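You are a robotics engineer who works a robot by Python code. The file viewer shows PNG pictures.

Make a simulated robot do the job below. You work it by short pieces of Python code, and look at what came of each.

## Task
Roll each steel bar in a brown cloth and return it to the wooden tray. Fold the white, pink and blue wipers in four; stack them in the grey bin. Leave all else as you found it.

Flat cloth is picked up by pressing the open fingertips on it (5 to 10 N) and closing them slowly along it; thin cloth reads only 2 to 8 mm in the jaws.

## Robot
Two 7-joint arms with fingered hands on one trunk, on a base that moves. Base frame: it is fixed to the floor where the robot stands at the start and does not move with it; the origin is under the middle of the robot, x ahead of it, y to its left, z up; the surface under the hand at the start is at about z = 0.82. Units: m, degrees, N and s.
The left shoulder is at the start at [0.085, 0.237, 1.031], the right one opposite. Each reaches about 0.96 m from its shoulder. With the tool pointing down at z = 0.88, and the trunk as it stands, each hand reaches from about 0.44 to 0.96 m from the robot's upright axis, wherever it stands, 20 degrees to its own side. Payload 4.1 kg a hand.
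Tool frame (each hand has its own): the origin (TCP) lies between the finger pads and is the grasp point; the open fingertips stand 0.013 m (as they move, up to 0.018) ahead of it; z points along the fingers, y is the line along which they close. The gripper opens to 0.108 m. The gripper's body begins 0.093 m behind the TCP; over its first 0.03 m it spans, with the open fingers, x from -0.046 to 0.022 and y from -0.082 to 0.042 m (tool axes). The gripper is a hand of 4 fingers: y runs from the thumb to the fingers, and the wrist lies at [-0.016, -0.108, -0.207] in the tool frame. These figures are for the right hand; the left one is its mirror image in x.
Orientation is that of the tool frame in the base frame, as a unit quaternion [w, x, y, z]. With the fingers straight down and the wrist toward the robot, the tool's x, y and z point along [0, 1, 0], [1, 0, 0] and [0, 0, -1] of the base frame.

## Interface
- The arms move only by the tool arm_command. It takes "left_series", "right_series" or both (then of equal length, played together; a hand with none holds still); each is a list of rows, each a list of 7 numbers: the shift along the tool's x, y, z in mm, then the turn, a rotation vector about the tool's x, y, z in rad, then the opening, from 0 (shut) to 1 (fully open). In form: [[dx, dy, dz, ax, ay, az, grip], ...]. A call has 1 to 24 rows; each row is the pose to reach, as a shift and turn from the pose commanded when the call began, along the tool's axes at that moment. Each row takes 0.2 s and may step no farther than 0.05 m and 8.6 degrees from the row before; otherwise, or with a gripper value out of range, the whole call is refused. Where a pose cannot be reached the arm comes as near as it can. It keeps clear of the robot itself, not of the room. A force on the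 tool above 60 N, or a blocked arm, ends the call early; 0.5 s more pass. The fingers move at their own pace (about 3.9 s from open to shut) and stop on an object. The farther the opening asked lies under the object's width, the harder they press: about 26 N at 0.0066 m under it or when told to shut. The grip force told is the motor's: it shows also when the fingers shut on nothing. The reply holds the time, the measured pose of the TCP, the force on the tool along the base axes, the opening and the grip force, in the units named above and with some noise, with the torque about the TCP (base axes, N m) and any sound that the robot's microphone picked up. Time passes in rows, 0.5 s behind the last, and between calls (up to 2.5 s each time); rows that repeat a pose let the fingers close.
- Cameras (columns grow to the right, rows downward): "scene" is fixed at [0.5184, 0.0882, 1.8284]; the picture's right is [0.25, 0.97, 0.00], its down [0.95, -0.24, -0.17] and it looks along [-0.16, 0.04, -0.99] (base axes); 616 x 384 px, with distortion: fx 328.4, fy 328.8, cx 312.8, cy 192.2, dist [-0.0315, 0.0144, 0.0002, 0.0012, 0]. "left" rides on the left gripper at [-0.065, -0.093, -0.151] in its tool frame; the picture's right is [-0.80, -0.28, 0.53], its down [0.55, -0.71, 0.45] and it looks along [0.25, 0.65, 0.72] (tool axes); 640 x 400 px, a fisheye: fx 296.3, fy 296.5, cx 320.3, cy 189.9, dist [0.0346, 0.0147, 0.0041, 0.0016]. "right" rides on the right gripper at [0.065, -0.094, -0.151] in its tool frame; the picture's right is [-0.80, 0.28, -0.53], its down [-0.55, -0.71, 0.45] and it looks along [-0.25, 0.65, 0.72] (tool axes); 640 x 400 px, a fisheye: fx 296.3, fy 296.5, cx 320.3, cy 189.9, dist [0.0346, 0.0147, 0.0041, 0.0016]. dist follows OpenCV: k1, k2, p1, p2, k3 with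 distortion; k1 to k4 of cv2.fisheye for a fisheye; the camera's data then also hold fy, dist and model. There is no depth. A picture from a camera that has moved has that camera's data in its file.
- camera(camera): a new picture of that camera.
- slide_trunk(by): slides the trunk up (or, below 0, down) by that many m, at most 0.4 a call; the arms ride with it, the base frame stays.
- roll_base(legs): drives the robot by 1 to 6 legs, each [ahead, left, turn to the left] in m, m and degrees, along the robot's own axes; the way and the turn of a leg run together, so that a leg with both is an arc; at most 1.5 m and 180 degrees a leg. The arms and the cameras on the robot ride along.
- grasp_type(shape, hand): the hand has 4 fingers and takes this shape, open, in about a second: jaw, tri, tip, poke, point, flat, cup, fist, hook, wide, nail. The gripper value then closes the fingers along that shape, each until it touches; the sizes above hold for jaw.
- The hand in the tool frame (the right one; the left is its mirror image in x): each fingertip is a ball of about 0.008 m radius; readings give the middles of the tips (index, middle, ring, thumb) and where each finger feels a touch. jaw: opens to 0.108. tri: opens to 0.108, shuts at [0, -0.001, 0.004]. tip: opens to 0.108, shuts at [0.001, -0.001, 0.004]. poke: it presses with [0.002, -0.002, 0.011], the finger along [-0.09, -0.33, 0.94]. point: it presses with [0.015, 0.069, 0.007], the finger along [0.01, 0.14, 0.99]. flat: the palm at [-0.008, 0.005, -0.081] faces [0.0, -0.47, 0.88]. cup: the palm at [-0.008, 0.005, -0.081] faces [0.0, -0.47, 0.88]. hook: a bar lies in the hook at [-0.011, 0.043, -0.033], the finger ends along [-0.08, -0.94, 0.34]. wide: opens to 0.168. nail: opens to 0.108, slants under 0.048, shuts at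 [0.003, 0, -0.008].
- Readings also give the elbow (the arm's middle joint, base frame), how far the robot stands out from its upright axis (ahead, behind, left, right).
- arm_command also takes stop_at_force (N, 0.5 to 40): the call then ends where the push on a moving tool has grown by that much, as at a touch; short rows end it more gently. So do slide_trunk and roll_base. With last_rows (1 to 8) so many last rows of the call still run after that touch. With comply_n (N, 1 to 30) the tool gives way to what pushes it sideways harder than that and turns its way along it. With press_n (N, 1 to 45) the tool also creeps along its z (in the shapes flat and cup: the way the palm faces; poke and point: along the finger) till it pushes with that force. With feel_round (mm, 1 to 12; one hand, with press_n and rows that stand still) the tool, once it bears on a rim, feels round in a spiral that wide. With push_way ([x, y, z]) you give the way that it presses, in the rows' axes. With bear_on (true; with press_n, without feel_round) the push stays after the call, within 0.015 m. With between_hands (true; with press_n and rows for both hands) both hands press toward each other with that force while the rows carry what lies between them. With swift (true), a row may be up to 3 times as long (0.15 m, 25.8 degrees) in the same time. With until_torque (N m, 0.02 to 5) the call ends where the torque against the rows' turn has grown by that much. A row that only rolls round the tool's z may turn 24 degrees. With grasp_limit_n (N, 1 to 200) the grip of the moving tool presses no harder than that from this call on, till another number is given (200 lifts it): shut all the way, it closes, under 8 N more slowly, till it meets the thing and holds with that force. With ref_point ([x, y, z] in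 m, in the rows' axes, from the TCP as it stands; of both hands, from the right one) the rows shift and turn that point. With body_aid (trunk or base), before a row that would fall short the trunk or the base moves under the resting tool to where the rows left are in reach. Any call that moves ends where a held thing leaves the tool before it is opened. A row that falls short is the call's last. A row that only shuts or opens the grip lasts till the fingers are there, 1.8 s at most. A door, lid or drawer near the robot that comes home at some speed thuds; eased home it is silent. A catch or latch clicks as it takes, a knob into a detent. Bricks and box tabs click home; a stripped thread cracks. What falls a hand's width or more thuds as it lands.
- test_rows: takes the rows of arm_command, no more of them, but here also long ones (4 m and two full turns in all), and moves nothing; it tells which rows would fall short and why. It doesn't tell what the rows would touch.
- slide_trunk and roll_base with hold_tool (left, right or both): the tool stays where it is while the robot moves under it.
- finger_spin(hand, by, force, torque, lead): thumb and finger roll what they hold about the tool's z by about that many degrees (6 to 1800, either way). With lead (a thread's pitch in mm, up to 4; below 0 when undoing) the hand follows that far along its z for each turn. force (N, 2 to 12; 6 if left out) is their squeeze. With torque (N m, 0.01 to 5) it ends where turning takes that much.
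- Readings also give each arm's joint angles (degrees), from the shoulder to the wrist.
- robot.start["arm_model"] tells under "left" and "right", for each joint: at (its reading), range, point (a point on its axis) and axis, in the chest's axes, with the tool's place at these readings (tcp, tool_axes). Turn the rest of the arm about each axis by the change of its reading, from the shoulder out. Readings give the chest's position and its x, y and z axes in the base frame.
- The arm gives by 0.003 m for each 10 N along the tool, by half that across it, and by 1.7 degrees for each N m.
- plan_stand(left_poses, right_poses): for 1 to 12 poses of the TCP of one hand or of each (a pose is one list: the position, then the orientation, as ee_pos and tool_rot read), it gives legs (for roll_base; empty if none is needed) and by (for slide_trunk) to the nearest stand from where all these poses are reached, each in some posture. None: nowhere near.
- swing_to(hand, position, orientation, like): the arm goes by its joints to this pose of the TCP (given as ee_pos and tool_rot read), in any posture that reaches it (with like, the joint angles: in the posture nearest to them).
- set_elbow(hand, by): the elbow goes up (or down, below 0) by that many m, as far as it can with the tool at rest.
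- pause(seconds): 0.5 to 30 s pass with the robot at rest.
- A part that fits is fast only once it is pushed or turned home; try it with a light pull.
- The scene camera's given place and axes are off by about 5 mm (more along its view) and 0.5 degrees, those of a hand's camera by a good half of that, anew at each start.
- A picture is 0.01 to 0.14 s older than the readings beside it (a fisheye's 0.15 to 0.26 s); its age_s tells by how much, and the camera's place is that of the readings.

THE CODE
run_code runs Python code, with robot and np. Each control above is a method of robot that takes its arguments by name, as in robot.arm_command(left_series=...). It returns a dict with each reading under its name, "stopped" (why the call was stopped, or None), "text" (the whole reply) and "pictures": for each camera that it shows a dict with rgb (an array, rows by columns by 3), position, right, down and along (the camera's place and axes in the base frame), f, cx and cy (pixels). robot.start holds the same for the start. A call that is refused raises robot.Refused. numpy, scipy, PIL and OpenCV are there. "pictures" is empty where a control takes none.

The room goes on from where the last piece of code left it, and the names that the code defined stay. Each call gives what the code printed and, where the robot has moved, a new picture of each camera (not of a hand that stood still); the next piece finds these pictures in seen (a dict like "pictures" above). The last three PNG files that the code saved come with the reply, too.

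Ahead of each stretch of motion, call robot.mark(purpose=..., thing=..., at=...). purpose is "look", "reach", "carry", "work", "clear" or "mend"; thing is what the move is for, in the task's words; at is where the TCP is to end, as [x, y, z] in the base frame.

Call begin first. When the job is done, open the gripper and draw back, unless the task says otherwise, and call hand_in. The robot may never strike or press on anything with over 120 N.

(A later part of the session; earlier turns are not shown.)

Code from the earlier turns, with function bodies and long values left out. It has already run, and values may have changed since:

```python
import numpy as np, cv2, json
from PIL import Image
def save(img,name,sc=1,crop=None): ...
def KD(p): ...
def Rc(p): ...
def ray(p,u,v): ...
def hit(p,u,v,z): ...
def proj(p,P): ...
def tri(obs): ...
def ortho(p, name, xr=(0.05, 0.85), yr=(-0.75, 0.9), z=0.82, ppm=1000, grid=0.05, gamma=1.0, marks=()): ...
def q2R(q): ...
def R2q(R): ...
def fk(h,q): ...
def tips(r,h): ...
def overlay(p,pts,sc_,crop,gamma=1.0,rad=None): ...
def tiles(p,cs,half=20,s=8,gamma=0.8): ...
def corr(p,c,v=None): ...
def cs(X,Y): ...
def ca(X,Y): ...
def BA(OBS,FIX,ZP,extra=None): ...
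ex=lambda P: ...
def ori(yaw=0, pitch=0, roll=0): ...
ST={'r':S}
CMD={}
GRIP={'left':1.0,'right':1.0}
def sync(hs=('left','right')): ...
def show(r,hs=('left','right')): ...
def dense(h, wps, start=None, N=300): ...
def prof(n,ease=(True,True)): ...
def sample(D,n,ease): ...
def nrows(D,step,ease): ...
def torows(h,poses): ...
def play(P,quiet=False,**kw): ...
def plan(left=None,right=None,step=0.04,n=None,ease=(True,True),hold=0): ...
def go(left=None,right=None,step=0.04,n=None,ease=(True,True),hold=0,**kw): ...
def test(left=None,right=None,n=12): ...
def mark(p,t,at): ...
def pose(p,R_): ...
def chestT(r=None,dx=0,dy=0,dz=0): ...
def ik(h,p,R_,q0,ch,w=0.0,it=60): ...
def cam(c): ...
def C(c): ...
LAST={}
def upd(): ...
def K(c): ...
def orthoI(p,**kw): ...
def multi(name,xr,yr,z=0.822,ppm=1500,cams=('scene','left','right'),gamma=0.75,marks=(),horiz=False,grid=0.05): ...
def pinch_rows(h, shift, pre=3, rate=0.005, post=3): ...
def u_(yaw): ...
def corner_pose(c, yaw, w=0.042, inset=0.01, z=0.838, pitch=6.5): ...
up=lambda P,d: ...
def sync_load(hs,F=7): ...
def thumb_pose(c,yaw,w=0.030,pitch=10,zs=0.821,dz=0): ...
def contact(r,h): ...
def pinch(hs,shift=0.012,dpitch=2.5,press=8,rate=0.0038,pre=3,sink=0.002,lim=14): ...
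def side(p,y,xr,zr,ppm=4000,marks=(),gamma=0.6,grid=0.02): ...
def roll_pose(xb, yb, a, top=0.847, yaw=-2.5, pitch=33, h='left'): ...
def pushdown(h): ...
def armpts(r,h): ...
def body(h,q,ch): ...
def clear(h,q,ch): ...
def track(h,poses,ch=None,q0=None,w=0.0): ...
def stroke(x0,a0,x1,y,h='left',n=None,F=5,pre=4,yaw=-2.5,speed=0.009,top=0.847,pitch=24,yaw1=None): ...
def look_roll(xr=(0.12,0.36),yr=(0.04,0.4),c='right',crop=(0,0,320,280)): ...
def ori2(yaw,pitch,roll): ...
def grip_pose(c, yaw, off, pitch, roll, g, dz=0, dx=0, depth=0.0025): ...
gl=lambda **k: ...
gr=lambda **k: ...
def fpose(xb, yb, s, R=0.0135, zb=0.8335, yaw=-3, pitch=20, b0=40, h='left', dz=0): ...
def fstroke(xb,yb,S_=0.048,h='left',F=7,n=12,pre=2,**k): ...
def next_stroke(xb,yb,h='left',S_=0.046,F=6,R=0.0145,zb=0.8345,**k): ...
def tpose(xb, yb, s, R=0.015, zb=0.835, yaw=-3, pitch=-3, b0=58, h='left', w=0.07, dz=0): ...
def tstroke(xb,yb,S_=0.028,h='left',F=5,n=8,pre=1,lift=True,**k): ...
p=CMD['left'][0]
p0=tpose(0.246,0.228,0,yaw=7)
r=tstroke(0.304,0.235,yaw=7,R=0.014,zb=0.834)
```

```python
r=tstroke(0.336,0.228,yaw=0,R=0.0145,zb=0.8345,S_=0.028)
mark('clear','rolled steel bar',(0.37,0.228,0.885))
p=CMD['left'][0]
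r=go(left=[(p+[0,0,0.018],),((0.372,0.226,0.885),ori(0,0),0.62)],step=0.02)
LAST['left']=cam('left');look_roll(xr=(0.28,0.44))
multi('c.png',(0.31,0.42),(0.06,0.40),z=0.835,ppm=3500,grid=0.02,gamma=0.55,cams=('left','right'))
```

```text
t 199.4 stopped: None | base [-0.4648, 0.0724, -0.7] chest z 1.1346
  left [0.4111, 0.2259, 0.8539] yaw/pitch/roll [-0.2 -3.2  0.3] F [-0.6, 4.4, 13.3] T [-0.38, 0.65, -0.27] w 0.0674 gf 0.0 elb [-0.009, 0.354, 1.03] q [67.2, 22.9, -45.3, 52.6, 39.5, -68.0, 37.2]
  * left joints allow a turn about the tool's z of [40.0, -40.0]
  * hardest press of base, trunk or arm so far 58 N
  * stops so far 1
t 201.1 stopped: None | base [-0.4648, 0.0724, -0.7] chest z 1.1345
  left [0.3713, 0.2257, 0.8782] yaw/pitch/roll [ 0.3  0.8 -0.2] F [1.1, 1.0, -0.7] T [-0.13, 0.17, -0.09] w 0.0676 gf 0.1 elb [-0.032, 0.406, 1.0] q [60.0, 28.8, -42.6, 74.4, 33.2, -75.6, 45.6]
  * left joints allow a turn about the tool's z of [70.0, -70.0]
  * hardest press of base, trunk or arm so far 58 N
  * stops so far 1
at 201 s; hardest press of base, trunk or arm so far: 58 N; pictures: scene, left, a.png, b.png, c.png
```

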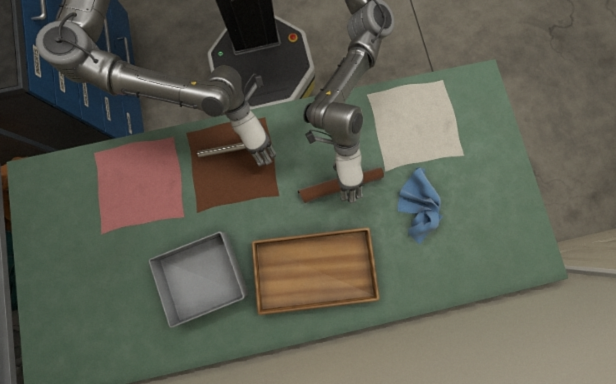

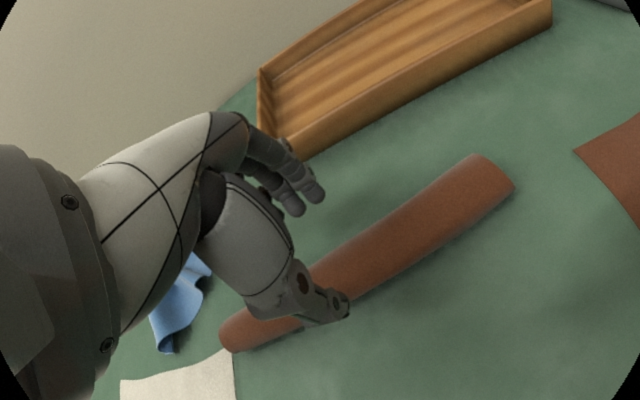

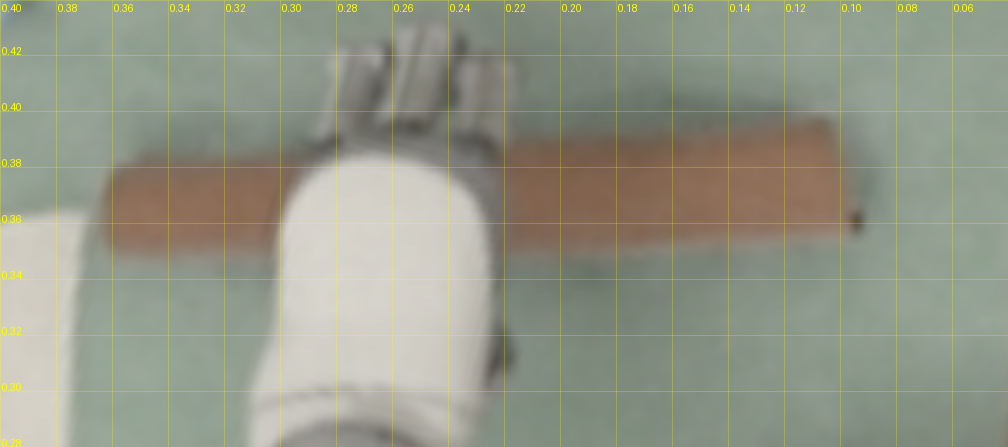

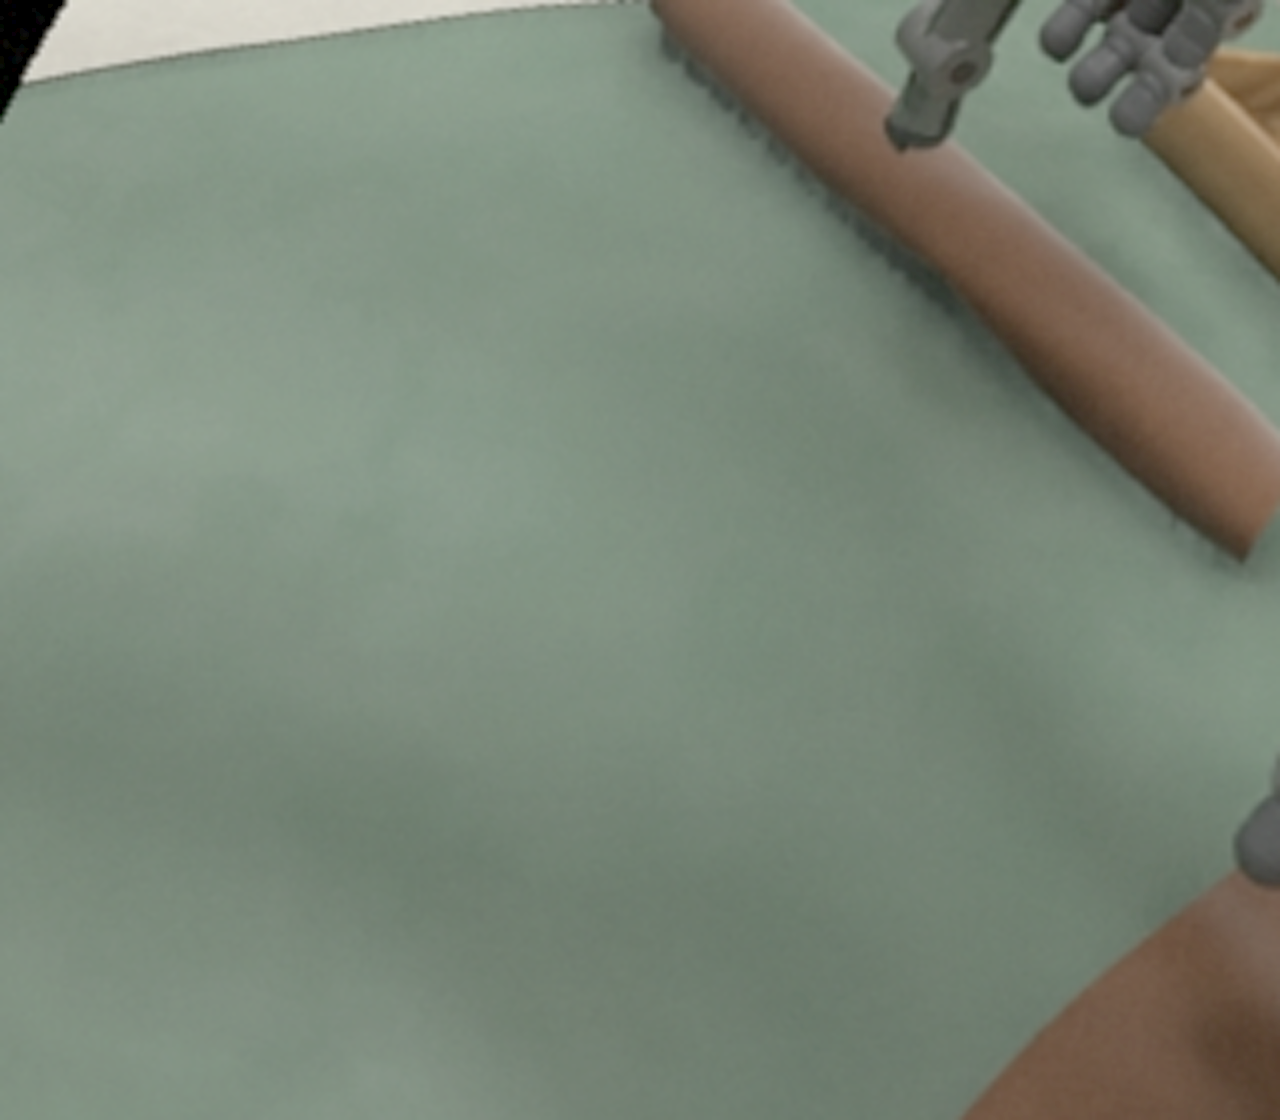

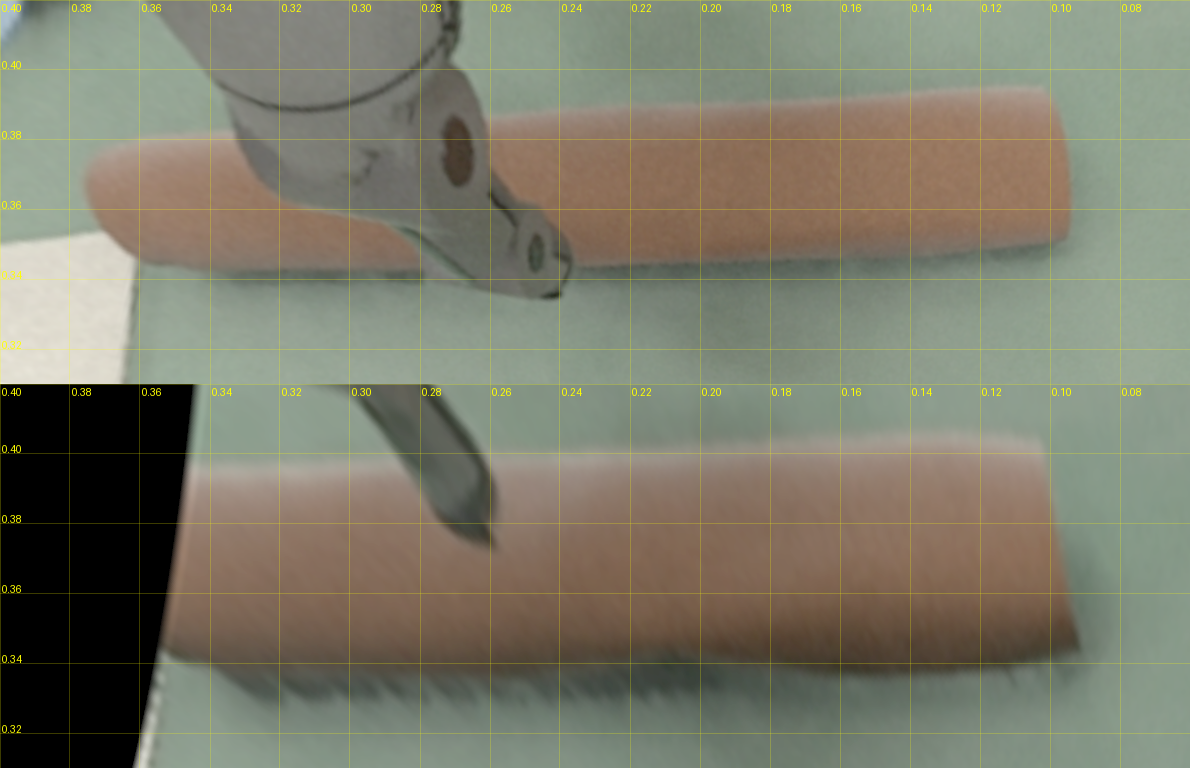

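```python
sync()
k=dict(h='right',R=0.011,zb=0.833,yaw=-3,w=0.06)
p0=tpose(0.1725,-0.083,0,**k)
mark('reach','second steel bar',p0[0])
r=go(right=[(p0[0]+[-0.002,0.01,0.028],p0[1],p0[2]),(p0[0]+[-0.001,0,0.0005],)],left=[((0.28,0.19,0.89),ori(-6,3),0.5),((0.15,0.16,0.885),ori(-12,4.5),0.426)],step=0.035)
r=tstroke(0.1725,-0.083,S_=0.027,lift=False,F=4,**k)
```

```text
t 204.2 stopped: None | base [-0.4648, 0.0724, -0.7] chest z 1.1338
  left [0.1494, 0.1603, 0.8851] yaw/pitch/roll [-12.3   4.6   0. ] F [1.3, 0.2, -0.5] T [-0.2, 0.22, 0.0] w 0.047 gf 0.1 elb [-0.105, 0.473, 0.925] q [43.2, 35.2, -45.1, 124.6, 25.5, -94.2, 57.1]
  right [0.1932, -0.0795, 0.8455] yaw/pitch/roll [-2.5 -2.7 -0.3] F [-1.2, -1.1, -0.4] T [0.14, -0.13, 0.04] w 0.0595 gf 0.0 elb [-0.054, -0.374, 1.157] q [79.4, 53.1, -80.7, 97.2, -122.9, 65.4, -107.9]
  * right_touch [None, None, None, [-0.004, -0.031, 0.0069]]
  * left joints allow a turn about the tool's z of [240.0, -30.0]
  * right joints allow a turn about the tool's z of [310.0, -40.0]
  * hardest press of base, trunk or arm so far 58 N
  * stops so far 1
t 206.4 stopped: None | base [-0.4648, 0.0724, -0.7] chest z 1.1339
  right [0.2444, -0.081, 0.8524] yaw/pitch/roll [-2.5 -3.4 -0.2] F [-3.0, -1.0, 10.1] T [0.26, 0.33, 0.23] w 0.0611 gf 0.0 elb [-0.041, -0.354, 1.154] q [80.1, 49.6, -79.9, 84.8, -118.1, 62.2, -117.4]
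  * right_touch [None, None, None, [-0.0037, -0.0405, 0.0107]]
  * right joints allow a turn about the tool's z of [120.0, -30.0]
  * hardest press of base, trunk or arm so far 58 N
  * stops so far 1
at 207 s; hardest press of base, trunk or arm so far: 58 N; pictures: scene, right, left
```

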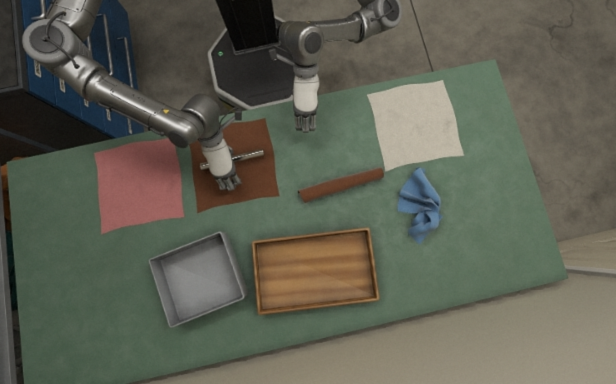

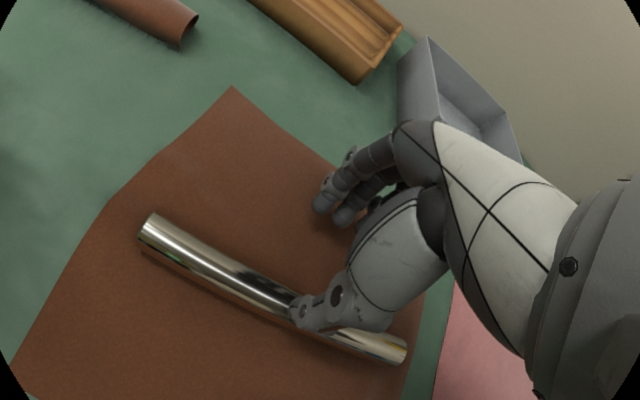

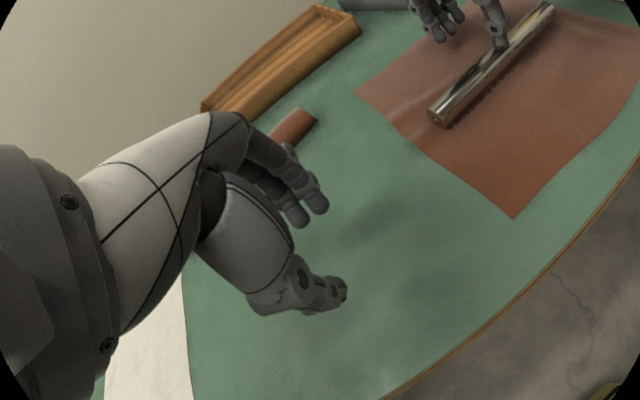

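```python
upd()
multi('c.png',(0.05,0.26),(-0.25,0.09),z=0.821,ppm=2500,grid=0.02,cams=('scene','left'))
print(tri([(K('left'),434,116),(K('scene'),263,153.5)]),hit(K('right'),402,352,0.833),hit(K('right'),147,227,0.833))
pl=thumb_pose((0.101,0.028),-12,w=0.046,pitch=4.5,dz=0.002); pr=thumb_pose((0.090,-0.188),10,w=0.046,pitch=4.5,dz=0.002)
t=test(left=[up(pl,0.03),pl],right=[(CMD['right'][0]+[0,0,0.025],),up(pr,0.035),pr])
track('left',[pl,((0.27,0.03,0.846),ori(-12,-18))]);track('right',[pr,((0.26,-0.19,0.846),ori(10,-18))])
```

```text
(array([0.21599776, 0.0160279 , 0.82970498]), [0.0002, 0.0002]) [ 0.20964795 -0.18868482  0.833     ] [0.21047698 0.0178104  0.833     ]
every row is in reach
left fingertips at the last pose, as now bent (base frame): [[0.161, 0.007, 0.837], [0.165, 0.025, 0.837], [0.169, 0.041, 0.841], [0.103, 0.031, 0.833]]
right fingertips at the last pose, as now bent (base frame): [[0.158, -0.167, 0.832], [0.162, -0.186, 0.833], [0.165, -0.204, 0.837], [0.085, -0.193, 0.827]]
  left [0.133 0.021 0.838] err 0.0000 [ 48.  18. -58. 113.  14. -96.  65.] elb [-0.08  0.36  0.9 ] clear (0.084, 'table') (0.084, 'table')
  left [0.27  0.03  0.846] err 0.0001 [ 67.  12. -48.  68.  45. -89.  45.] elb [-0.01  0.28  1.01] clear (0.082, 'table') (0.13, 'table')
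  right [ 0.122 -0.182  0.838] err 0.0000 [  71.   75.  -81.  116. -131.   49. -115.] elb [-0.16 -0.48  1.17] clear (0.145, 'table') (0.145, 'table')
  right [ 0.26  -0.19   0.846] err 0.0000 [  79.   54.  -85.   64.  -87.   59. -163.] elb [-0.05 -0.38  1.15] clear (0.148, 'table') (0.177, 'table')
at 207 s; hardest press of base, trunk or arm so far: 58 N; pictures: scene, c.png
```

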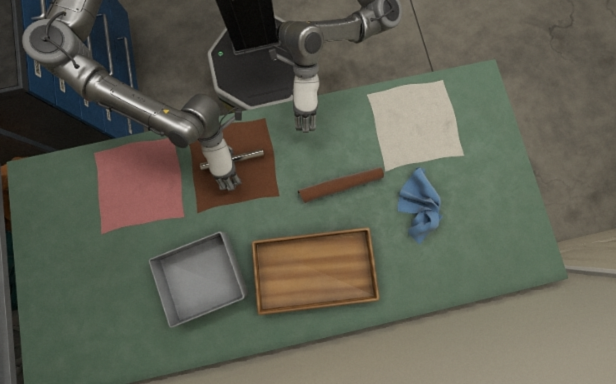

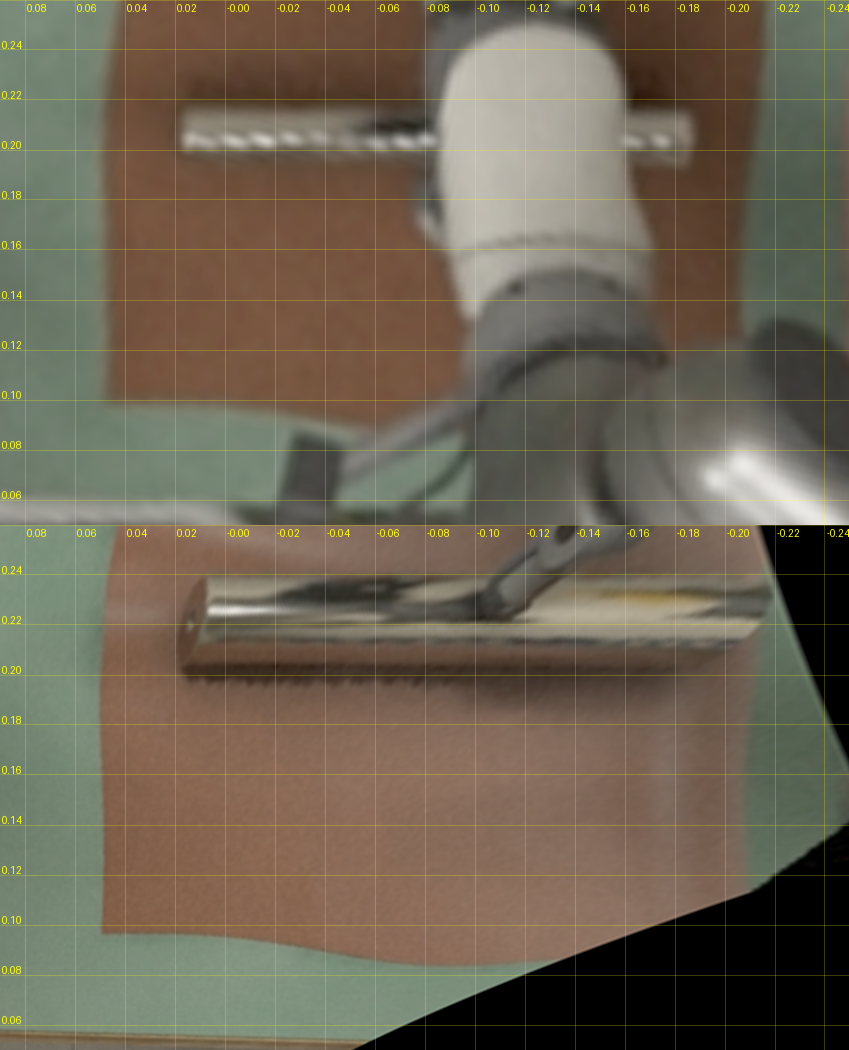

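```python
pl=thumb_pose((0.104,0.028),-12,w=0.046,pitch=4.5,dz=0.002); pr=thumb_pose((0.095,-0.187),9,w=0.046,pitch=4.5,dz=0.002)
mark('reach','second brown cloth corners',pr[0])
r=go(right=[(CMD['right'][0]+[-0.003,-0.002,0.022],),(pr[0]+[0.03,0.01,0.04],pr[1],pr[2]),up(pr,0.014)],left=[(pl[0]+[0.005,0.06,0.04],pl[1],pl[2]),up(pl,0.014)],step=0.035)
for c in('left','right'): LAST[c]=cam(c)
def tcontact(P): return P[0]+P[1]@np.array([0,-(P[2]*0.054+0.0106),0.0127])
multi('c.png',(0.05,0.22),(-0.25,0.09),z=0.821,ppm=3000,grid=0.02,cams=('left','right'),marks=[tcontact(pl),tcontact(pr)])
```

```text
t 209.2 stopped: None | base [-0.4648, 0.0724, -0.7] chest z 1.1338
  left [0.1349, 0.0218, 0.8524] yaw/pitch/roll [-12.3   4.6   0. ] F [1.3, 2.1, 0.7] T [-0.28, 0.28, -0.17] w 0.047 gf 0.0 elb [-0.075, 0.359, 0.907] q [48.7, 18.7, -56.6, 113.5, 15.7, -96.9, 64.8]
  right [0.1276, -0.1829, 0.8474] yaw/pitch/roll [ 8.8  5.2 -0.1] F [-0.4, 0.8, -0.8] T [-0.1, 0.03, -0.18] w 0.0461 gf 0.1 elb [-0.158, -0.481, 1.172] q [71.1, 74.8, -79.4, 115.8, -131.4, 50.6, -114.4]
  * left joints allow a turn about the tool's z of [250.0, -30.0]
  * right joints allow a turn about the tool's z of [320.0, -20.0]
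  * hardest press of base, trunk or arm so far 58 N
  * stops so far 1
at 209 s; hardest press of base, trunk or arm so far: 58 N; pictures: scene, right, left, c.png
```

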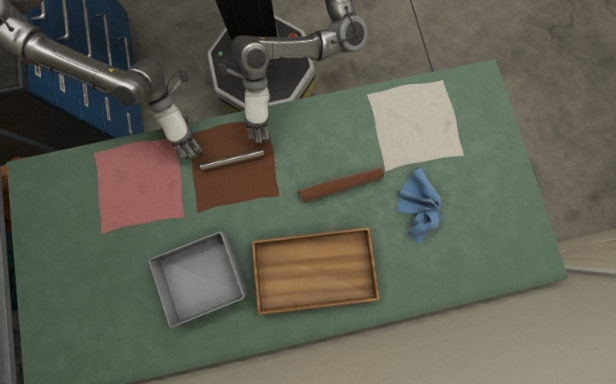

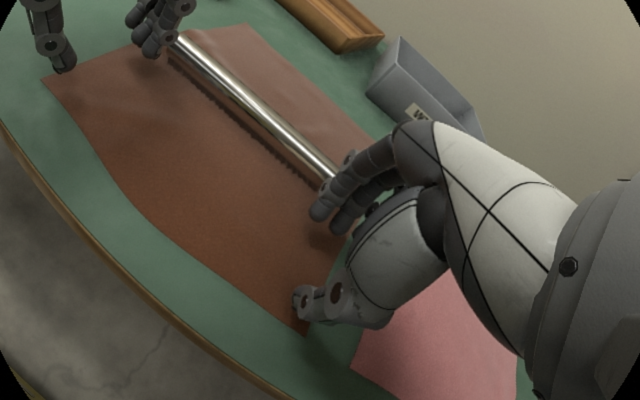

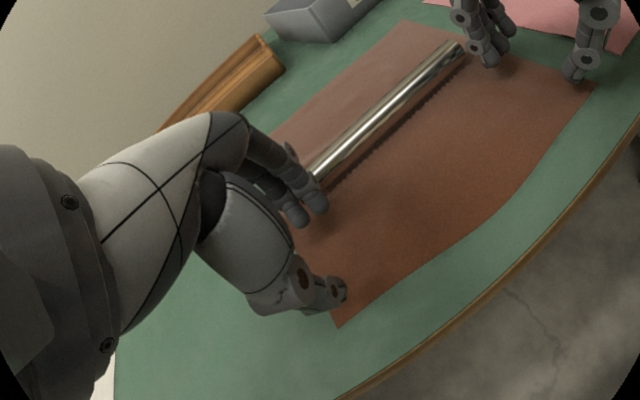

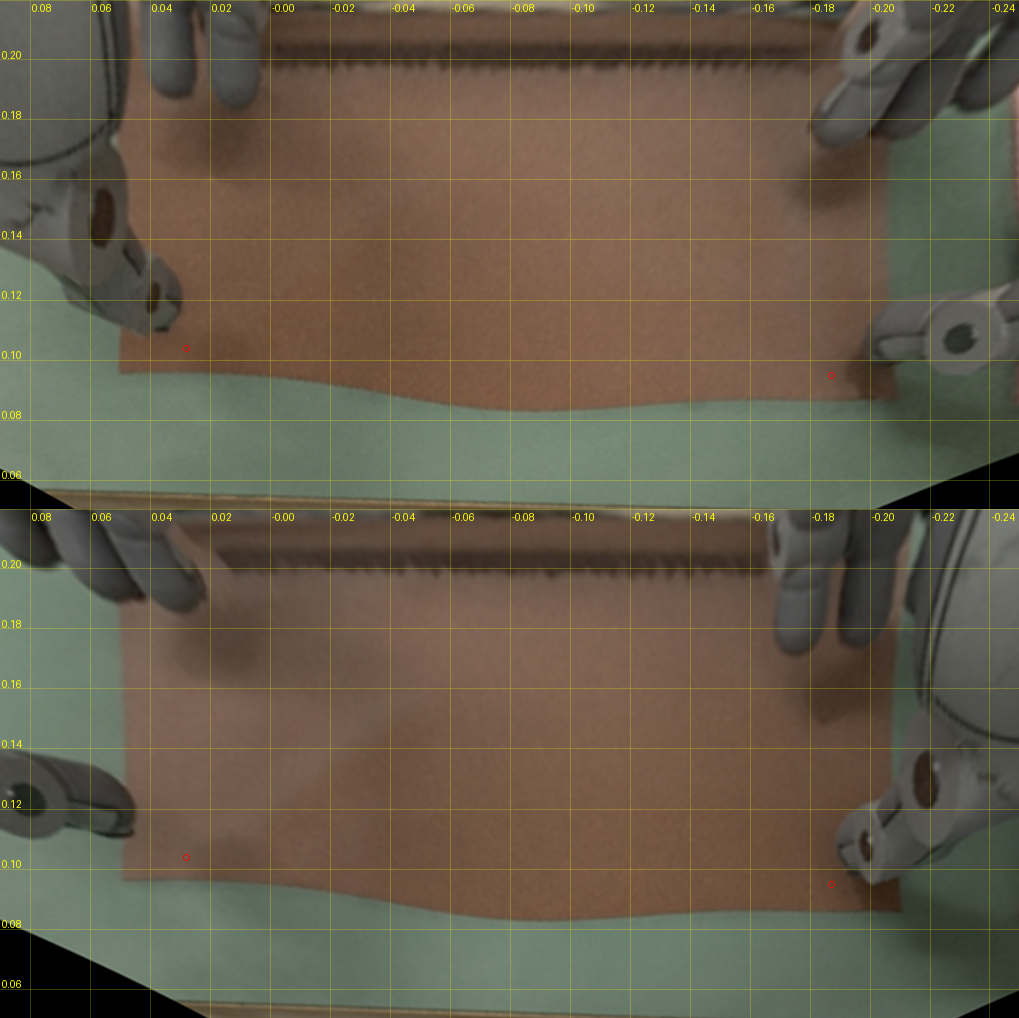

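```python
sync()
pl=thumb_pose((0.1025,0.028),-12,w=0.046,pitch=4.5,dz=0.002); pr=thumb_pose((0.0925,-0.187),9,w=0.046,pitch=4.5,dz=0.002)
r=go(left=[pl],right=[pr],n=3,quiet=True)
mark('work','second brown cloth corners',pr[0]+u_(9)*0.016)
r=pinch(('left','right'),pre=4,dpitch=5,sink=0.001,shift=0.016,lim=200)
```

```text
t 214.3 stopped: None | base [-0.4648, 0.0724, -0.7] chest z 1.1338
  left [0.1502, 0.0171, 0.8325] yaw/pitch/roll [-12.1   9.7  -0.3] F [-0.3, 0.0, 6.3] T [0.04, 0.34, 0.05] w 0.0 gf 26.1 elb [-0.086, 0.363, 0.895] q [46.5, 18.8, -59.2, 110.2, 8.6, -89.9, 65.7]
  right [0.1414, -0.1791, 0.8301] yaw/pitch/roll [9.2 9.7 0.1] F [-2.2, -1.0, 9.6] T [-0.04, 0.1, -0.18] w 0.0094 gf 26.3 elb [-0.155, -0.479, 1.152] q [67.2, 72.9, -77.8, 115.3, -140.4, 48.8, -109.8]
  * left_mean force [-1.14, -0.23, 11.54]
  * right_mean force [-2.35, -0.2, 8.02]
  * left joints allow a turn about the tool's z of [250.0, -50.0]
  * right joints allow a turn about the tool's z of [330.0, -30.0]
  * hardest press of base, trunk or arm so far 58 N
  * stops so far 1
left [[-0.0105, 0.0058, 0.0049], [0.0104, 0.0015, 0.003], [0.0275, -0.0001, 0.0006], [-0.0031, -0.0002, 0.0022]]
right [[0.0094, 0.0132, 0.0032], [-0.0113, 0.0087, 0.0025], [-0.027, 0.009, 0.0], [0.003, 0.001, -0.0012]]
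at 215 s; hardest press of base, trunk or arm so far: 58 N; pictures: scene, right, left
```

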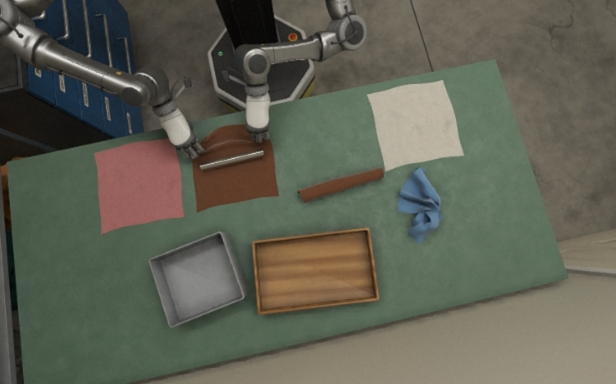

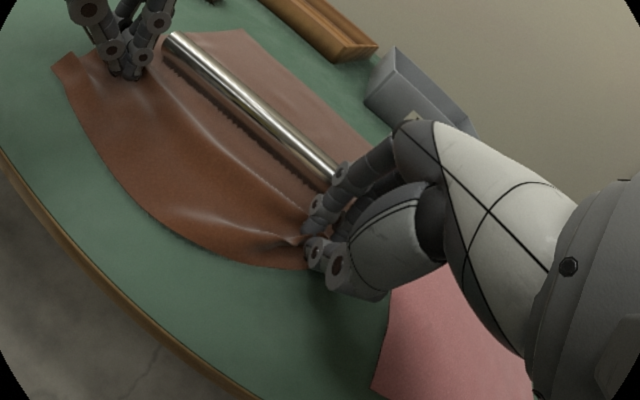

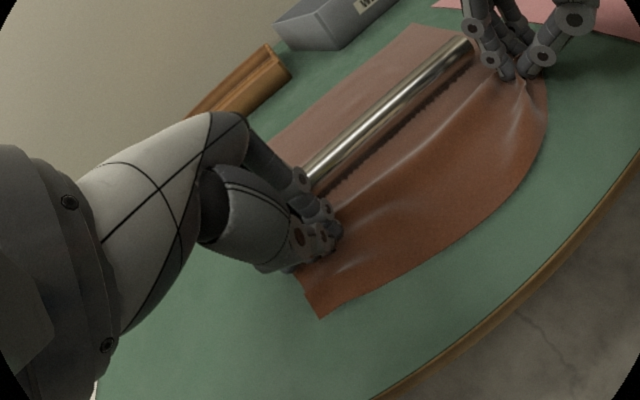

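```python
upd()
sync_load(['left'],6)
pl=thumb_pose((0.108,0.026),-12,w=0.046,pitch=7,dz=0.002)
mark('mend','second brown cloth corner',pl[0])
r=go(left=[(CMD['left'][0]+[0,0,0.014],None,0.1),up(pl,0.014)],n=6,hold=3)
LAST['left']=cam('left');LAST['right']=cam('right')
multi('c.png',(0.05,0.22),(-0.25,0.09),z=0.821,ppm=3000,grid=0.02,cams=('left','right'),marks=[tcontact(pl)])
```

```text
t 217.9 stopped: None | base [-0.4648, 0.0724, -0.7] chest z 1.1338
  left [0.1392, 0.0197, 0.8518] yaw/pitch/roll [-11.8   6.9   0.3] F [0.4, 0.2, -0.6] T [-0.07, 0.09, -0.16] w 0.044 gf 0.1 elb [-0.079, 0.3569, 0.902] q [48.0, 18.2, -57.2, 112.8, 12.3, -95.7, 64.7]
  * left_mean force [0.42, 0.28, -0.61]
  * right_mean force [-2.79, 1.05, 9.61]
  * left joints allow a turn about the tool's z of [250.0, -40.0]
  * hardest press of base, trunk or arm so far 58 N
  * stops so far 1
at 219 s; hardest press of base, trunk or arm so far: 58 N; pictures: scene, left, c.png
```

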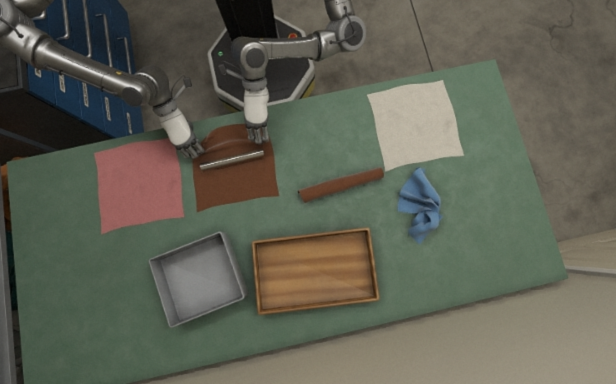

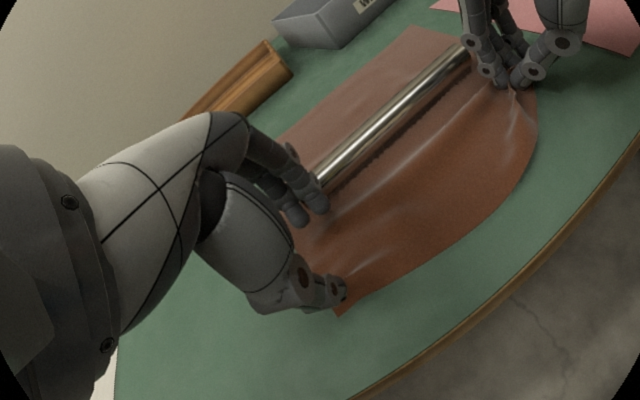

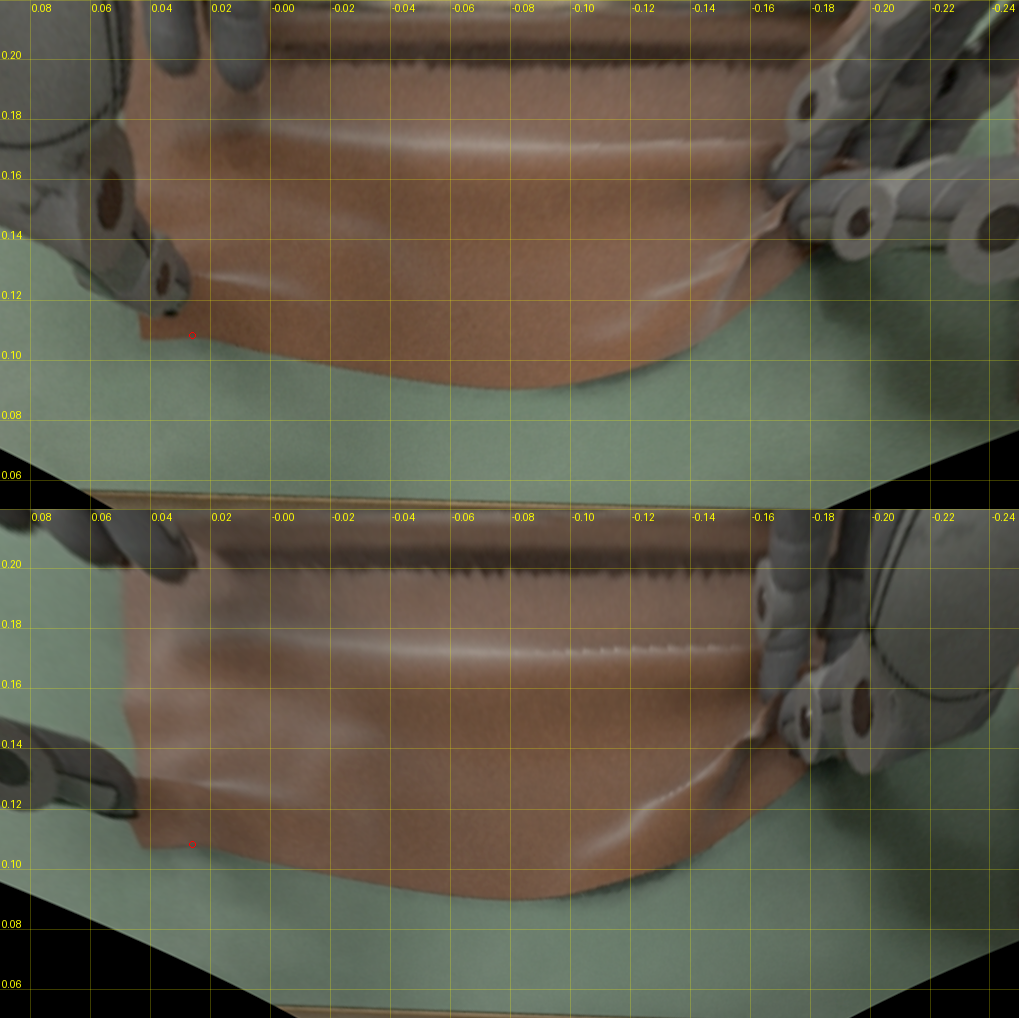

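```python
sync(['left'])
pl=thumb_pose((0.1115,0.024),-12,w=0.043,pitch=7.5,dz=0.0015)
r=go(left=[pl],n=3,quiet=True)
mark('work','second brown cloth corner',pl[0]+u_(-12)*0.014)
r=pinch(('left',),pre=4,dpitch=3,sink=0.003,shift=0.014,lim=200,press=9.5)
```

```text
t 226.1 stopped: None | base [-0.4648, 0.0724, -0.7] chest z 1.134
  left [0.1558, 0.0128, 0.83] yaw/pitch/roll [-12.2  10.7  -0.4] F [-1.2, -0.7, 10.8] T [-0.37, 0.12, -0.01] w 0.0059 gf 25.8 elb [-0.088, 0.359, 0.891] q [46.0, 18.1, -59.2, 108.8, 7.0, -88.3, 65.3]
  * left_mean force [-1.04, -0.69, 10.7]
  * right_mean force [-0.4, -0.38, 8.52]
  * left joints allow a turn about the tool's z of [250.0, -50.0]
  * hardest press of base, trunk or arm so far 58 N
  * stops so far 1
left [[-0.0062, 0.0103, 0.0028], [0.0112, 0.003, 0.0001], [0.0273, 0.0063, 0.001], [-0.0033, 0.0028, -0.0015]]
at 227 s; hardest press of base, trunk or arm so far: 58 N; pictures: scene, left
```

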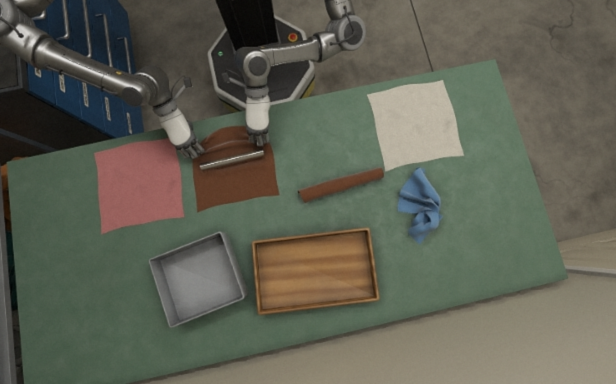

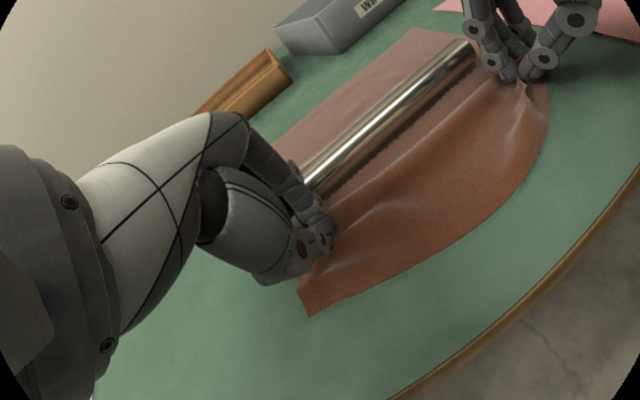

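```python
upd();LAST['right']=cam('right')
Image.fromarray(np.hstack([overlay(K('right'),[],7,(30,0,180,130),0.55),overlay(K('left'),[],7,(430,0,580,130),0.55)])).save('a.png')
Image.fromarray(overlay(K('left'),[],6,(240,170,440,330),0.55)).save('b.png')
```

```text
at 227 s; hardest press of base, trunk or arm so far: 58 N; pictures: b.png
```

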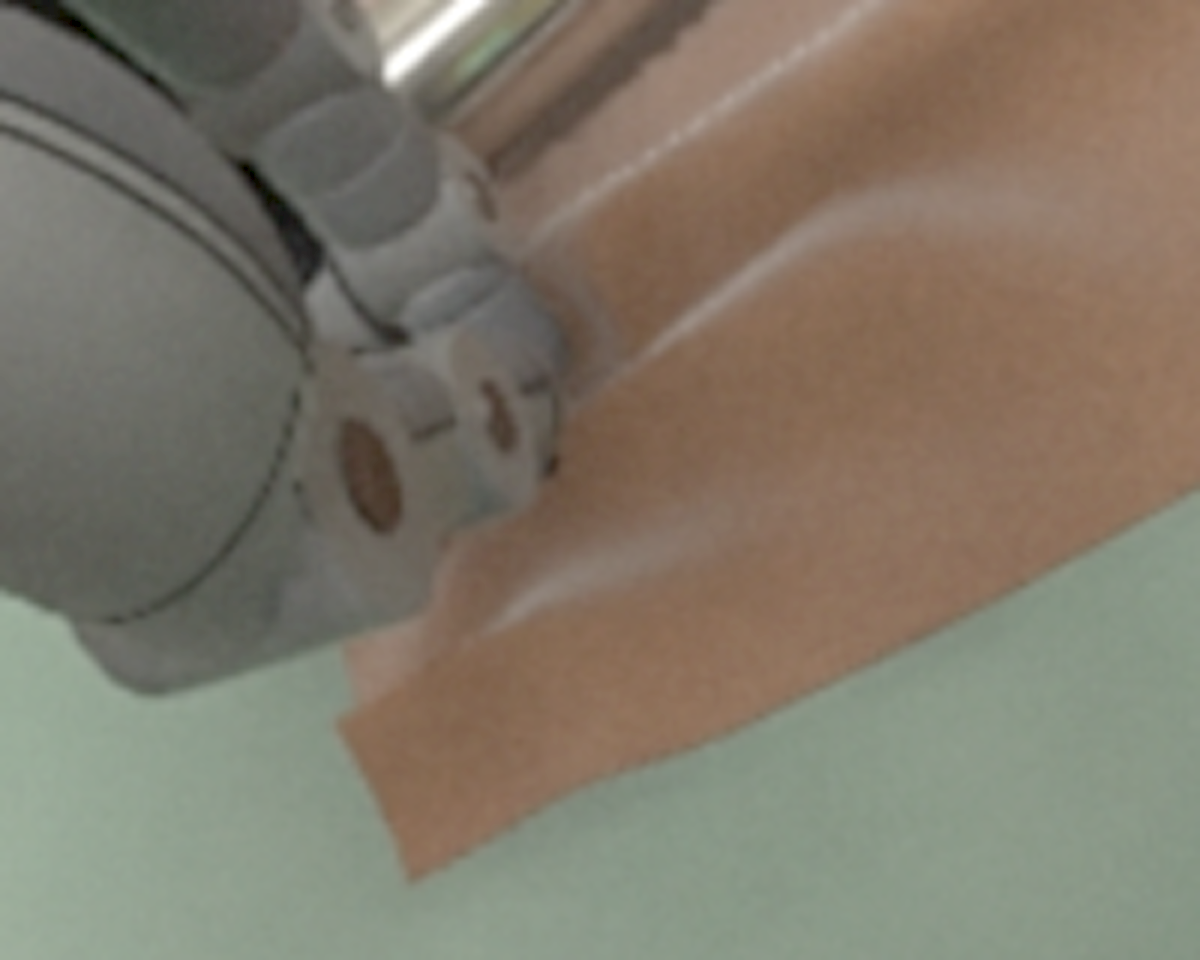

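```python
import inspect
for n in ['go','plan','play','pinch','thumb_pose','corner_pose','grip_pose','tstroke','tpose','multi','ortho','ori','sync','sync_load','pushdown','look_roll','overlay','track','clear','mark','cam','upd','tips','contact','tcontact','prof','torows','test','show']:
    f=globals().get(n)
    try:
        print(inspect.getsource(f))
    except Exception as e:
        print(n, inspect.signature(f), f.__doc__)
```

```text
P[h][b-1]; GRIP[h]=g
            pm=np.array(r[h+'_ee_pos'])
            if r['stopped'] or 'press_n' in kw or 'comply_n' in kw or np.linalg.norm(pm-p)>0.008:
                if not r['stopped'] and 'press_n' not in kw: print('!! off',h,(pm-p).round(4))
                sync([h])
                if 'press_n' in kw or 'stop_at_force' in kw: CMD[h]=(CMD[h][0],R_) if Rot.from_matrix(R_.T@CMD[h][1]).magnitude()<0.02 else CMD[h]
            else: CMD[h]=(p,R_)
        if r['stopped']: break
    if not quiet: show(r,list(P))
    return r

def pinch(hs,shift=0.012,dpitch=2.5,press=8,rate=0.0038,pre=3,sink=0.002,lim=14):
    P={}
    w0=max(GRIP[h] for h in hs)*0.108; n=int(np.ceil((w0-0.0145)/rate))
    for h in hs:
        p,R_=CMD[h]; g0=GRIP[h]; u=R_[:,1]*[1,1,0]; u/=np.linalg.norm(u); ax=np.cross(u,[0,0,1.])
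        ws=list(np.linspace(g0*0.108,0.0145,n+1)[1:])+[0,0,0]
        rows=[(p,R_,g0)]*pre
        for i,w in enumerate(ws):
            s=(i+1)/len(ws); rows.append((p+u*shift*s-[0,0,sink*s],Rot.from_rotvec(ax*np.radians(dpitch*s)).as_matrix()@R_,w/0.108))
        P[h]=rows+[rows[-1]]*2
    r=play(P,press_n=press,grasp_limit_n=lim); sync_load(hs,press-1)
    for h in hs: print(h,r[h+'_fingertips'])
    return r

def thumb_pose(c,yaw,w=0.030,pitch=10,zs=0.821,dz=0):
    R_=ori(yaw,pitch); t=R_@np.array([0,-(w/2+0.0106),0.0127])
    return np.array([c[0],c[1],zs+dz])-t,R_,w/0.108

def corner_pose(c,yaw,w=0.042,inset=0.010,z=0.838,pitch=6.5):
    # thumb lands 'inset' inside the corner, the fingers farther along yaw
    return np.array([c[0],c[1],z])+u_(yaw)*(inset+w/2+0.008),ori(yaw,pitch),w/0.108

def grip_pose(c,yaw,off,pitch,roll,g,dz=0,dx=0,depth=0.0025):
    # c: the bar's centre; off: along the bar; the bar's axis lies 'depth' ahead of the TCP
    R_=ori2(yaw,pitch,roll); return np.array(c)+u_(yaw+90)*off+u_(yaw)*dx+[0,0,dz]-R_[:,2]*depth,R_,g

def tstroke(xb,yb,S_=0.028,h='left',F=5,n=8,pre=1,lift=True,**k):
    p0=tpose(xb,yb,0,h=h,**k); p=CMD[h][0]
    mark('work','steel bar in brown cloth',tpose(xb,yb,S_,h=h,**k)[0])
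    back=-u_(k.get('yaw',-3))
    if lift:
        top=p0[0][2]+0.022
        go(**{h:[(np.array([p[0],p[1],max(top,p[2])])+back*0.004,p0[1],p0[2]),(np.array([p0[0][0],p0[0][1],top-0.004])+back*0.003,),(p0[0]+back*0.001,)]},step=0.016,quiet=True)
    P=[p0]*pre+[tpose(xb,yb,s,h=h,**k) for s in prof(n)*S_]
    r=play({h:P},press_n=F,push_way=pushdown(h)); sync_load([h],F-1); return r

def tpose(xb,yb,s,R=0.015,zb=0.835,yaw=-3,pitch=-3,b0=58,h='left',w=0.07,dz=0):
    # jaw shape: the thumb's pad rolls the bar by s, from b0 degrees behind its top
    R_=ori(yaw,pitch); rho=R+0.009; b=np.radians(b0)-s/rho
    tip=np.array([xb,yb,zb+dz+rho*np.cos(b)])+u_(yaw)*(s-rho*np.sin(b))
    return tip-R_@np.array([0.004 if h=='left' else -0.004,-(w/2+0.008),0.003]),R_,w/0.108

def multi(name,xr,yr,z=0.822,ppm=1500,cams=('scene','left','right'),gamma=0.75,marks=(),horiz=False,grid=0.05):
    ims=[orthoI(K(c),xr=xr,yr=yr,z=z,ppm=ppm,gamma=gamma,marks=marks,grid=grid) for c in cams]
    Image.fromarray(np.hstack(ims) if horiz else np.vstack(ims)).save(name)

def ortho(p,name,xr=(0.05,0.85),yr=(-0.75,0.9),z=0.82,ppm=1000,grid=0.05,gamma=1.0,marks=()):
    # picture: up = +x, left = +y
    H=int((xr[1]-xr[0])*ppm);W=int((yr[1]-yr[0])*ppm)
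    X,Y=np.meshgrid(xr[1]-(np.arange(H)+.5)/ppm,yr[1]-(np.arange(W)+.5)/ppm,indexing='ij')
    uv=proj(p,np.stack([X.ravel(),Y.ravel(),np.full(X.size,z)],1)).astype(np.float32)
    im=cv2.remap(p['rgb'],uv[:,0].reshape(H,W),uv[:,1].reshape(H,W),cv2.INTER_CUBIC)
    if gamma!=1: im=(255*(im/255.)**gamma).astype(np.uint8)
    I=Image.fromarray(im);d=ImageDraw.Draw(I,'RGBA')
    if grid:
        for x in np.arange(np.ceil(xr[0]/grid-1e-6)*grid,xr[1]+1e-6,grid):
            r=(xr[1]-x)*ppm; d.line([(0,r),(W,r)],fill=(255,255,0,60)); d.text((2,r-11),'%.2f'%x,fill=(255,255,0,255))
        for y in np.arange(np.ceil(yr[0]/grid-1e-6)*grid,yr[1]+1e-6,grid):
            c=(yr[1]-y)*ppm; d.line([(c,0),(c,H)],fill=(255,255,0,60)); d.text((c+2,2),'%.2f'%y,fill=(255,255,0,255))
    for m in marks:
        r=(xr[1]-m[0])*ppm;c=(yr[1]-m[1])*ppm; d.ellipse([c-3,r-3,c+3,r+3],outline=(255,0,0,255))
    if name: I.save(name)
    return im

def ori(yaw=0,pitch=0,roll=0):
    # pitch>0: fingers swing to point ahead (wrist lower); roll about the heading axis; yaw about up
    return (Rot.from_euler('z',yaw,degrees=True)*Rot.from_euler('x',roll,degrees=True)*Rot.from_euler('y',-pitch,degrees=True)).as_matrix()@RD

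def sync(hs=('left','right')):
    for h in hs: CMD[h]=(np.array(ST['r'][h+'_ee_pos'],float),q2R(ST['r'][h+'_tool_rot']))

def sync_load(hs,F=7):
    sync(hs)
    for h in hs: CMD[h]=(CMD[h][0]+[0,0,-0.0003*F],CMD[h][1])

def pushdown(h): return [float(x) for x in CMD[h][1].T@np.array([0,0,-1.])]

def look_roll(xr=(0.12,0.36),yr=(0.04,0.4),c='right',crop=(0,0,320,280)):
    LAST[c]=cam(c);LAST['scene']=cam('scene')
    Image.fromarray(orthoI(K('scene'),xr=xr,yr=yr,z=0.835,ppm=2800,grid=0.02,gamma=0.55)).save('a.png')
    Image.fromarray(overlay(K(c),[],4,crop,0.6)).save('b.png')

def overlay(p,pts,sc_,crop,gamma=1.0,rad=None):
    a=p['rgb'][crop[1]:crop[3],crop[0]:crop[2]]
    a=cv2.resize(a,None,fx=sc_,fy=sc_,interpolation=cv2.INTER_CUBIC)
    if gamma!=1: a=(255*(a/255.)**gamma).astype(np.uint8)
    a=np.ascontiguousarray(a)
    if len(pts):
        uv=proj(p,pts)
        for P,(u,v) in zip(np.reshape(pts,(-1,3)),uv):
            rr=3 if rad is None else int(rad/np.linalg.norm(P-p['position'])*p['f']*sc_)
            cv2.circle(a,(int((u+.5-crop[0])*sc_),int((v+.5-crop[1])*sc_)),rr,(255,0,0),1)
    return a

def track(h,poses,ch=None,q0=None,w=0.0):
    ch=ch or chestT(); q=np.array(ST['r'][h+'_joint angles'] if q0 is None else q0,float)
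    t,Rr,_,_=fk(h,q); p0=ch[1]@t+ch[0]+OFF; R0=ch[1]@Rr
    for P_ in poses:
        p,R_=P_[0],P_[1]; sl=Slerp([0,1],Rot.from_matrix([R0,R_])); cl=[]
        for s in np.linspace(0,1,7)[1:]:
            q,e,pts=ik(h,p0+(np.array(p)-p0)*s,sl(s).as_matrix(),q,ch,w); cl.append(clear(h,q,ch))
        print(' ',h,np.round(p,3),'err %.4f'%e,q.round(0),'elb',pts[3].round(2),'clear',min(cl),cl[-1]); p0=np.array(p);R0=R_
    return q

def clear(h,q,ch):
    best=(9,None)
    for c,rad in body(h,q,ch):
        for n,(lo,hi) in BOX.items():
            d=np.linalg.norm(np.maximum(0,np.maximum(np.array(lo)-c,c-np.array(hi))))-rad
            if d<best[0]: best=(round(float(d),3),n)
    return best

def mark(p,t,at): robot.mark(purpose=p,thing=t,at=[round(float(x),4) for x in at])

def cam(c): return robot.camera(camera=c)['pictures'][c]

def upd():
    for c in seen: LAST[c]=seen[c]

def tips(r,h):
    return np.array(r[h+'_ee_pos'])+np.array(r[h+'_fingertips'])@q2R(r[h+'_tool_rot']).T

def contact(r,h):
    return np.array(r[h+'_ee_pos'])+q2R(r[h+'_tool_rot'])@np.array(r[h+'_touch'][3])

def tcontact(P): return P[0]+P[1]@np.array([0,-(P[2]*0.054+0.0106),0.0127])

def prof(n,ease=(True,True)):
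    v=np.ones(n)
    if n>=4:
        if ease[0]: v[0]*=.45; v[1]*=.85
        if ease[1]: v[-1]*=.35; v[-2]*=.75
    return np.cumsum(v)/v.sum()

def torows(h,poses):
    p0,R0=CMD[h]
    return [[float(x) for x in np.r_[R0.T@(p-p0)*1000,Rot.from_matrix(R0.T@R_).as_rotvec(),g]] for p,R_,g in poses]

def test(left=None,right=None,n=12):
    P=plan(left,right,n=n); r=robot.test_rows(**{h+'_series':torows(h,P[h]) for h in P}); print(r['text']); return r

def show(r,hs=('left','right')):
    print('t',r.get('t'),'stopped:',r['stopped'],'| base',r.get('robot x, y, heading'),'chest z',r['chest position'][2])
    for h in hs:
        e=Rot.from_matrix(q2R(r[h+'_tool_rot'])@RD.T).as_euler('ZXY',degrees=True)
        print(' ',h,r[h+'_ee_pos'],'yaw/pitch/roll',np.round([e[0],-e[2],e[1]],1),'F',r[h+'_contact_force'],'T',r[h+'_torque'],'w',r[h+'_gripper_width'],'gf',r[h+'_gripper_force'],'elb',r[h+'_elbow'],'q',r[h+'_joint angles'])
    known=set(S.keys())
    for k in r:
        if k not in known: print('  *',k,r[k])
at 227 s; hardest press of base, trunk or arm so far: 58 N; pictures: none, as the robot has not moved
```

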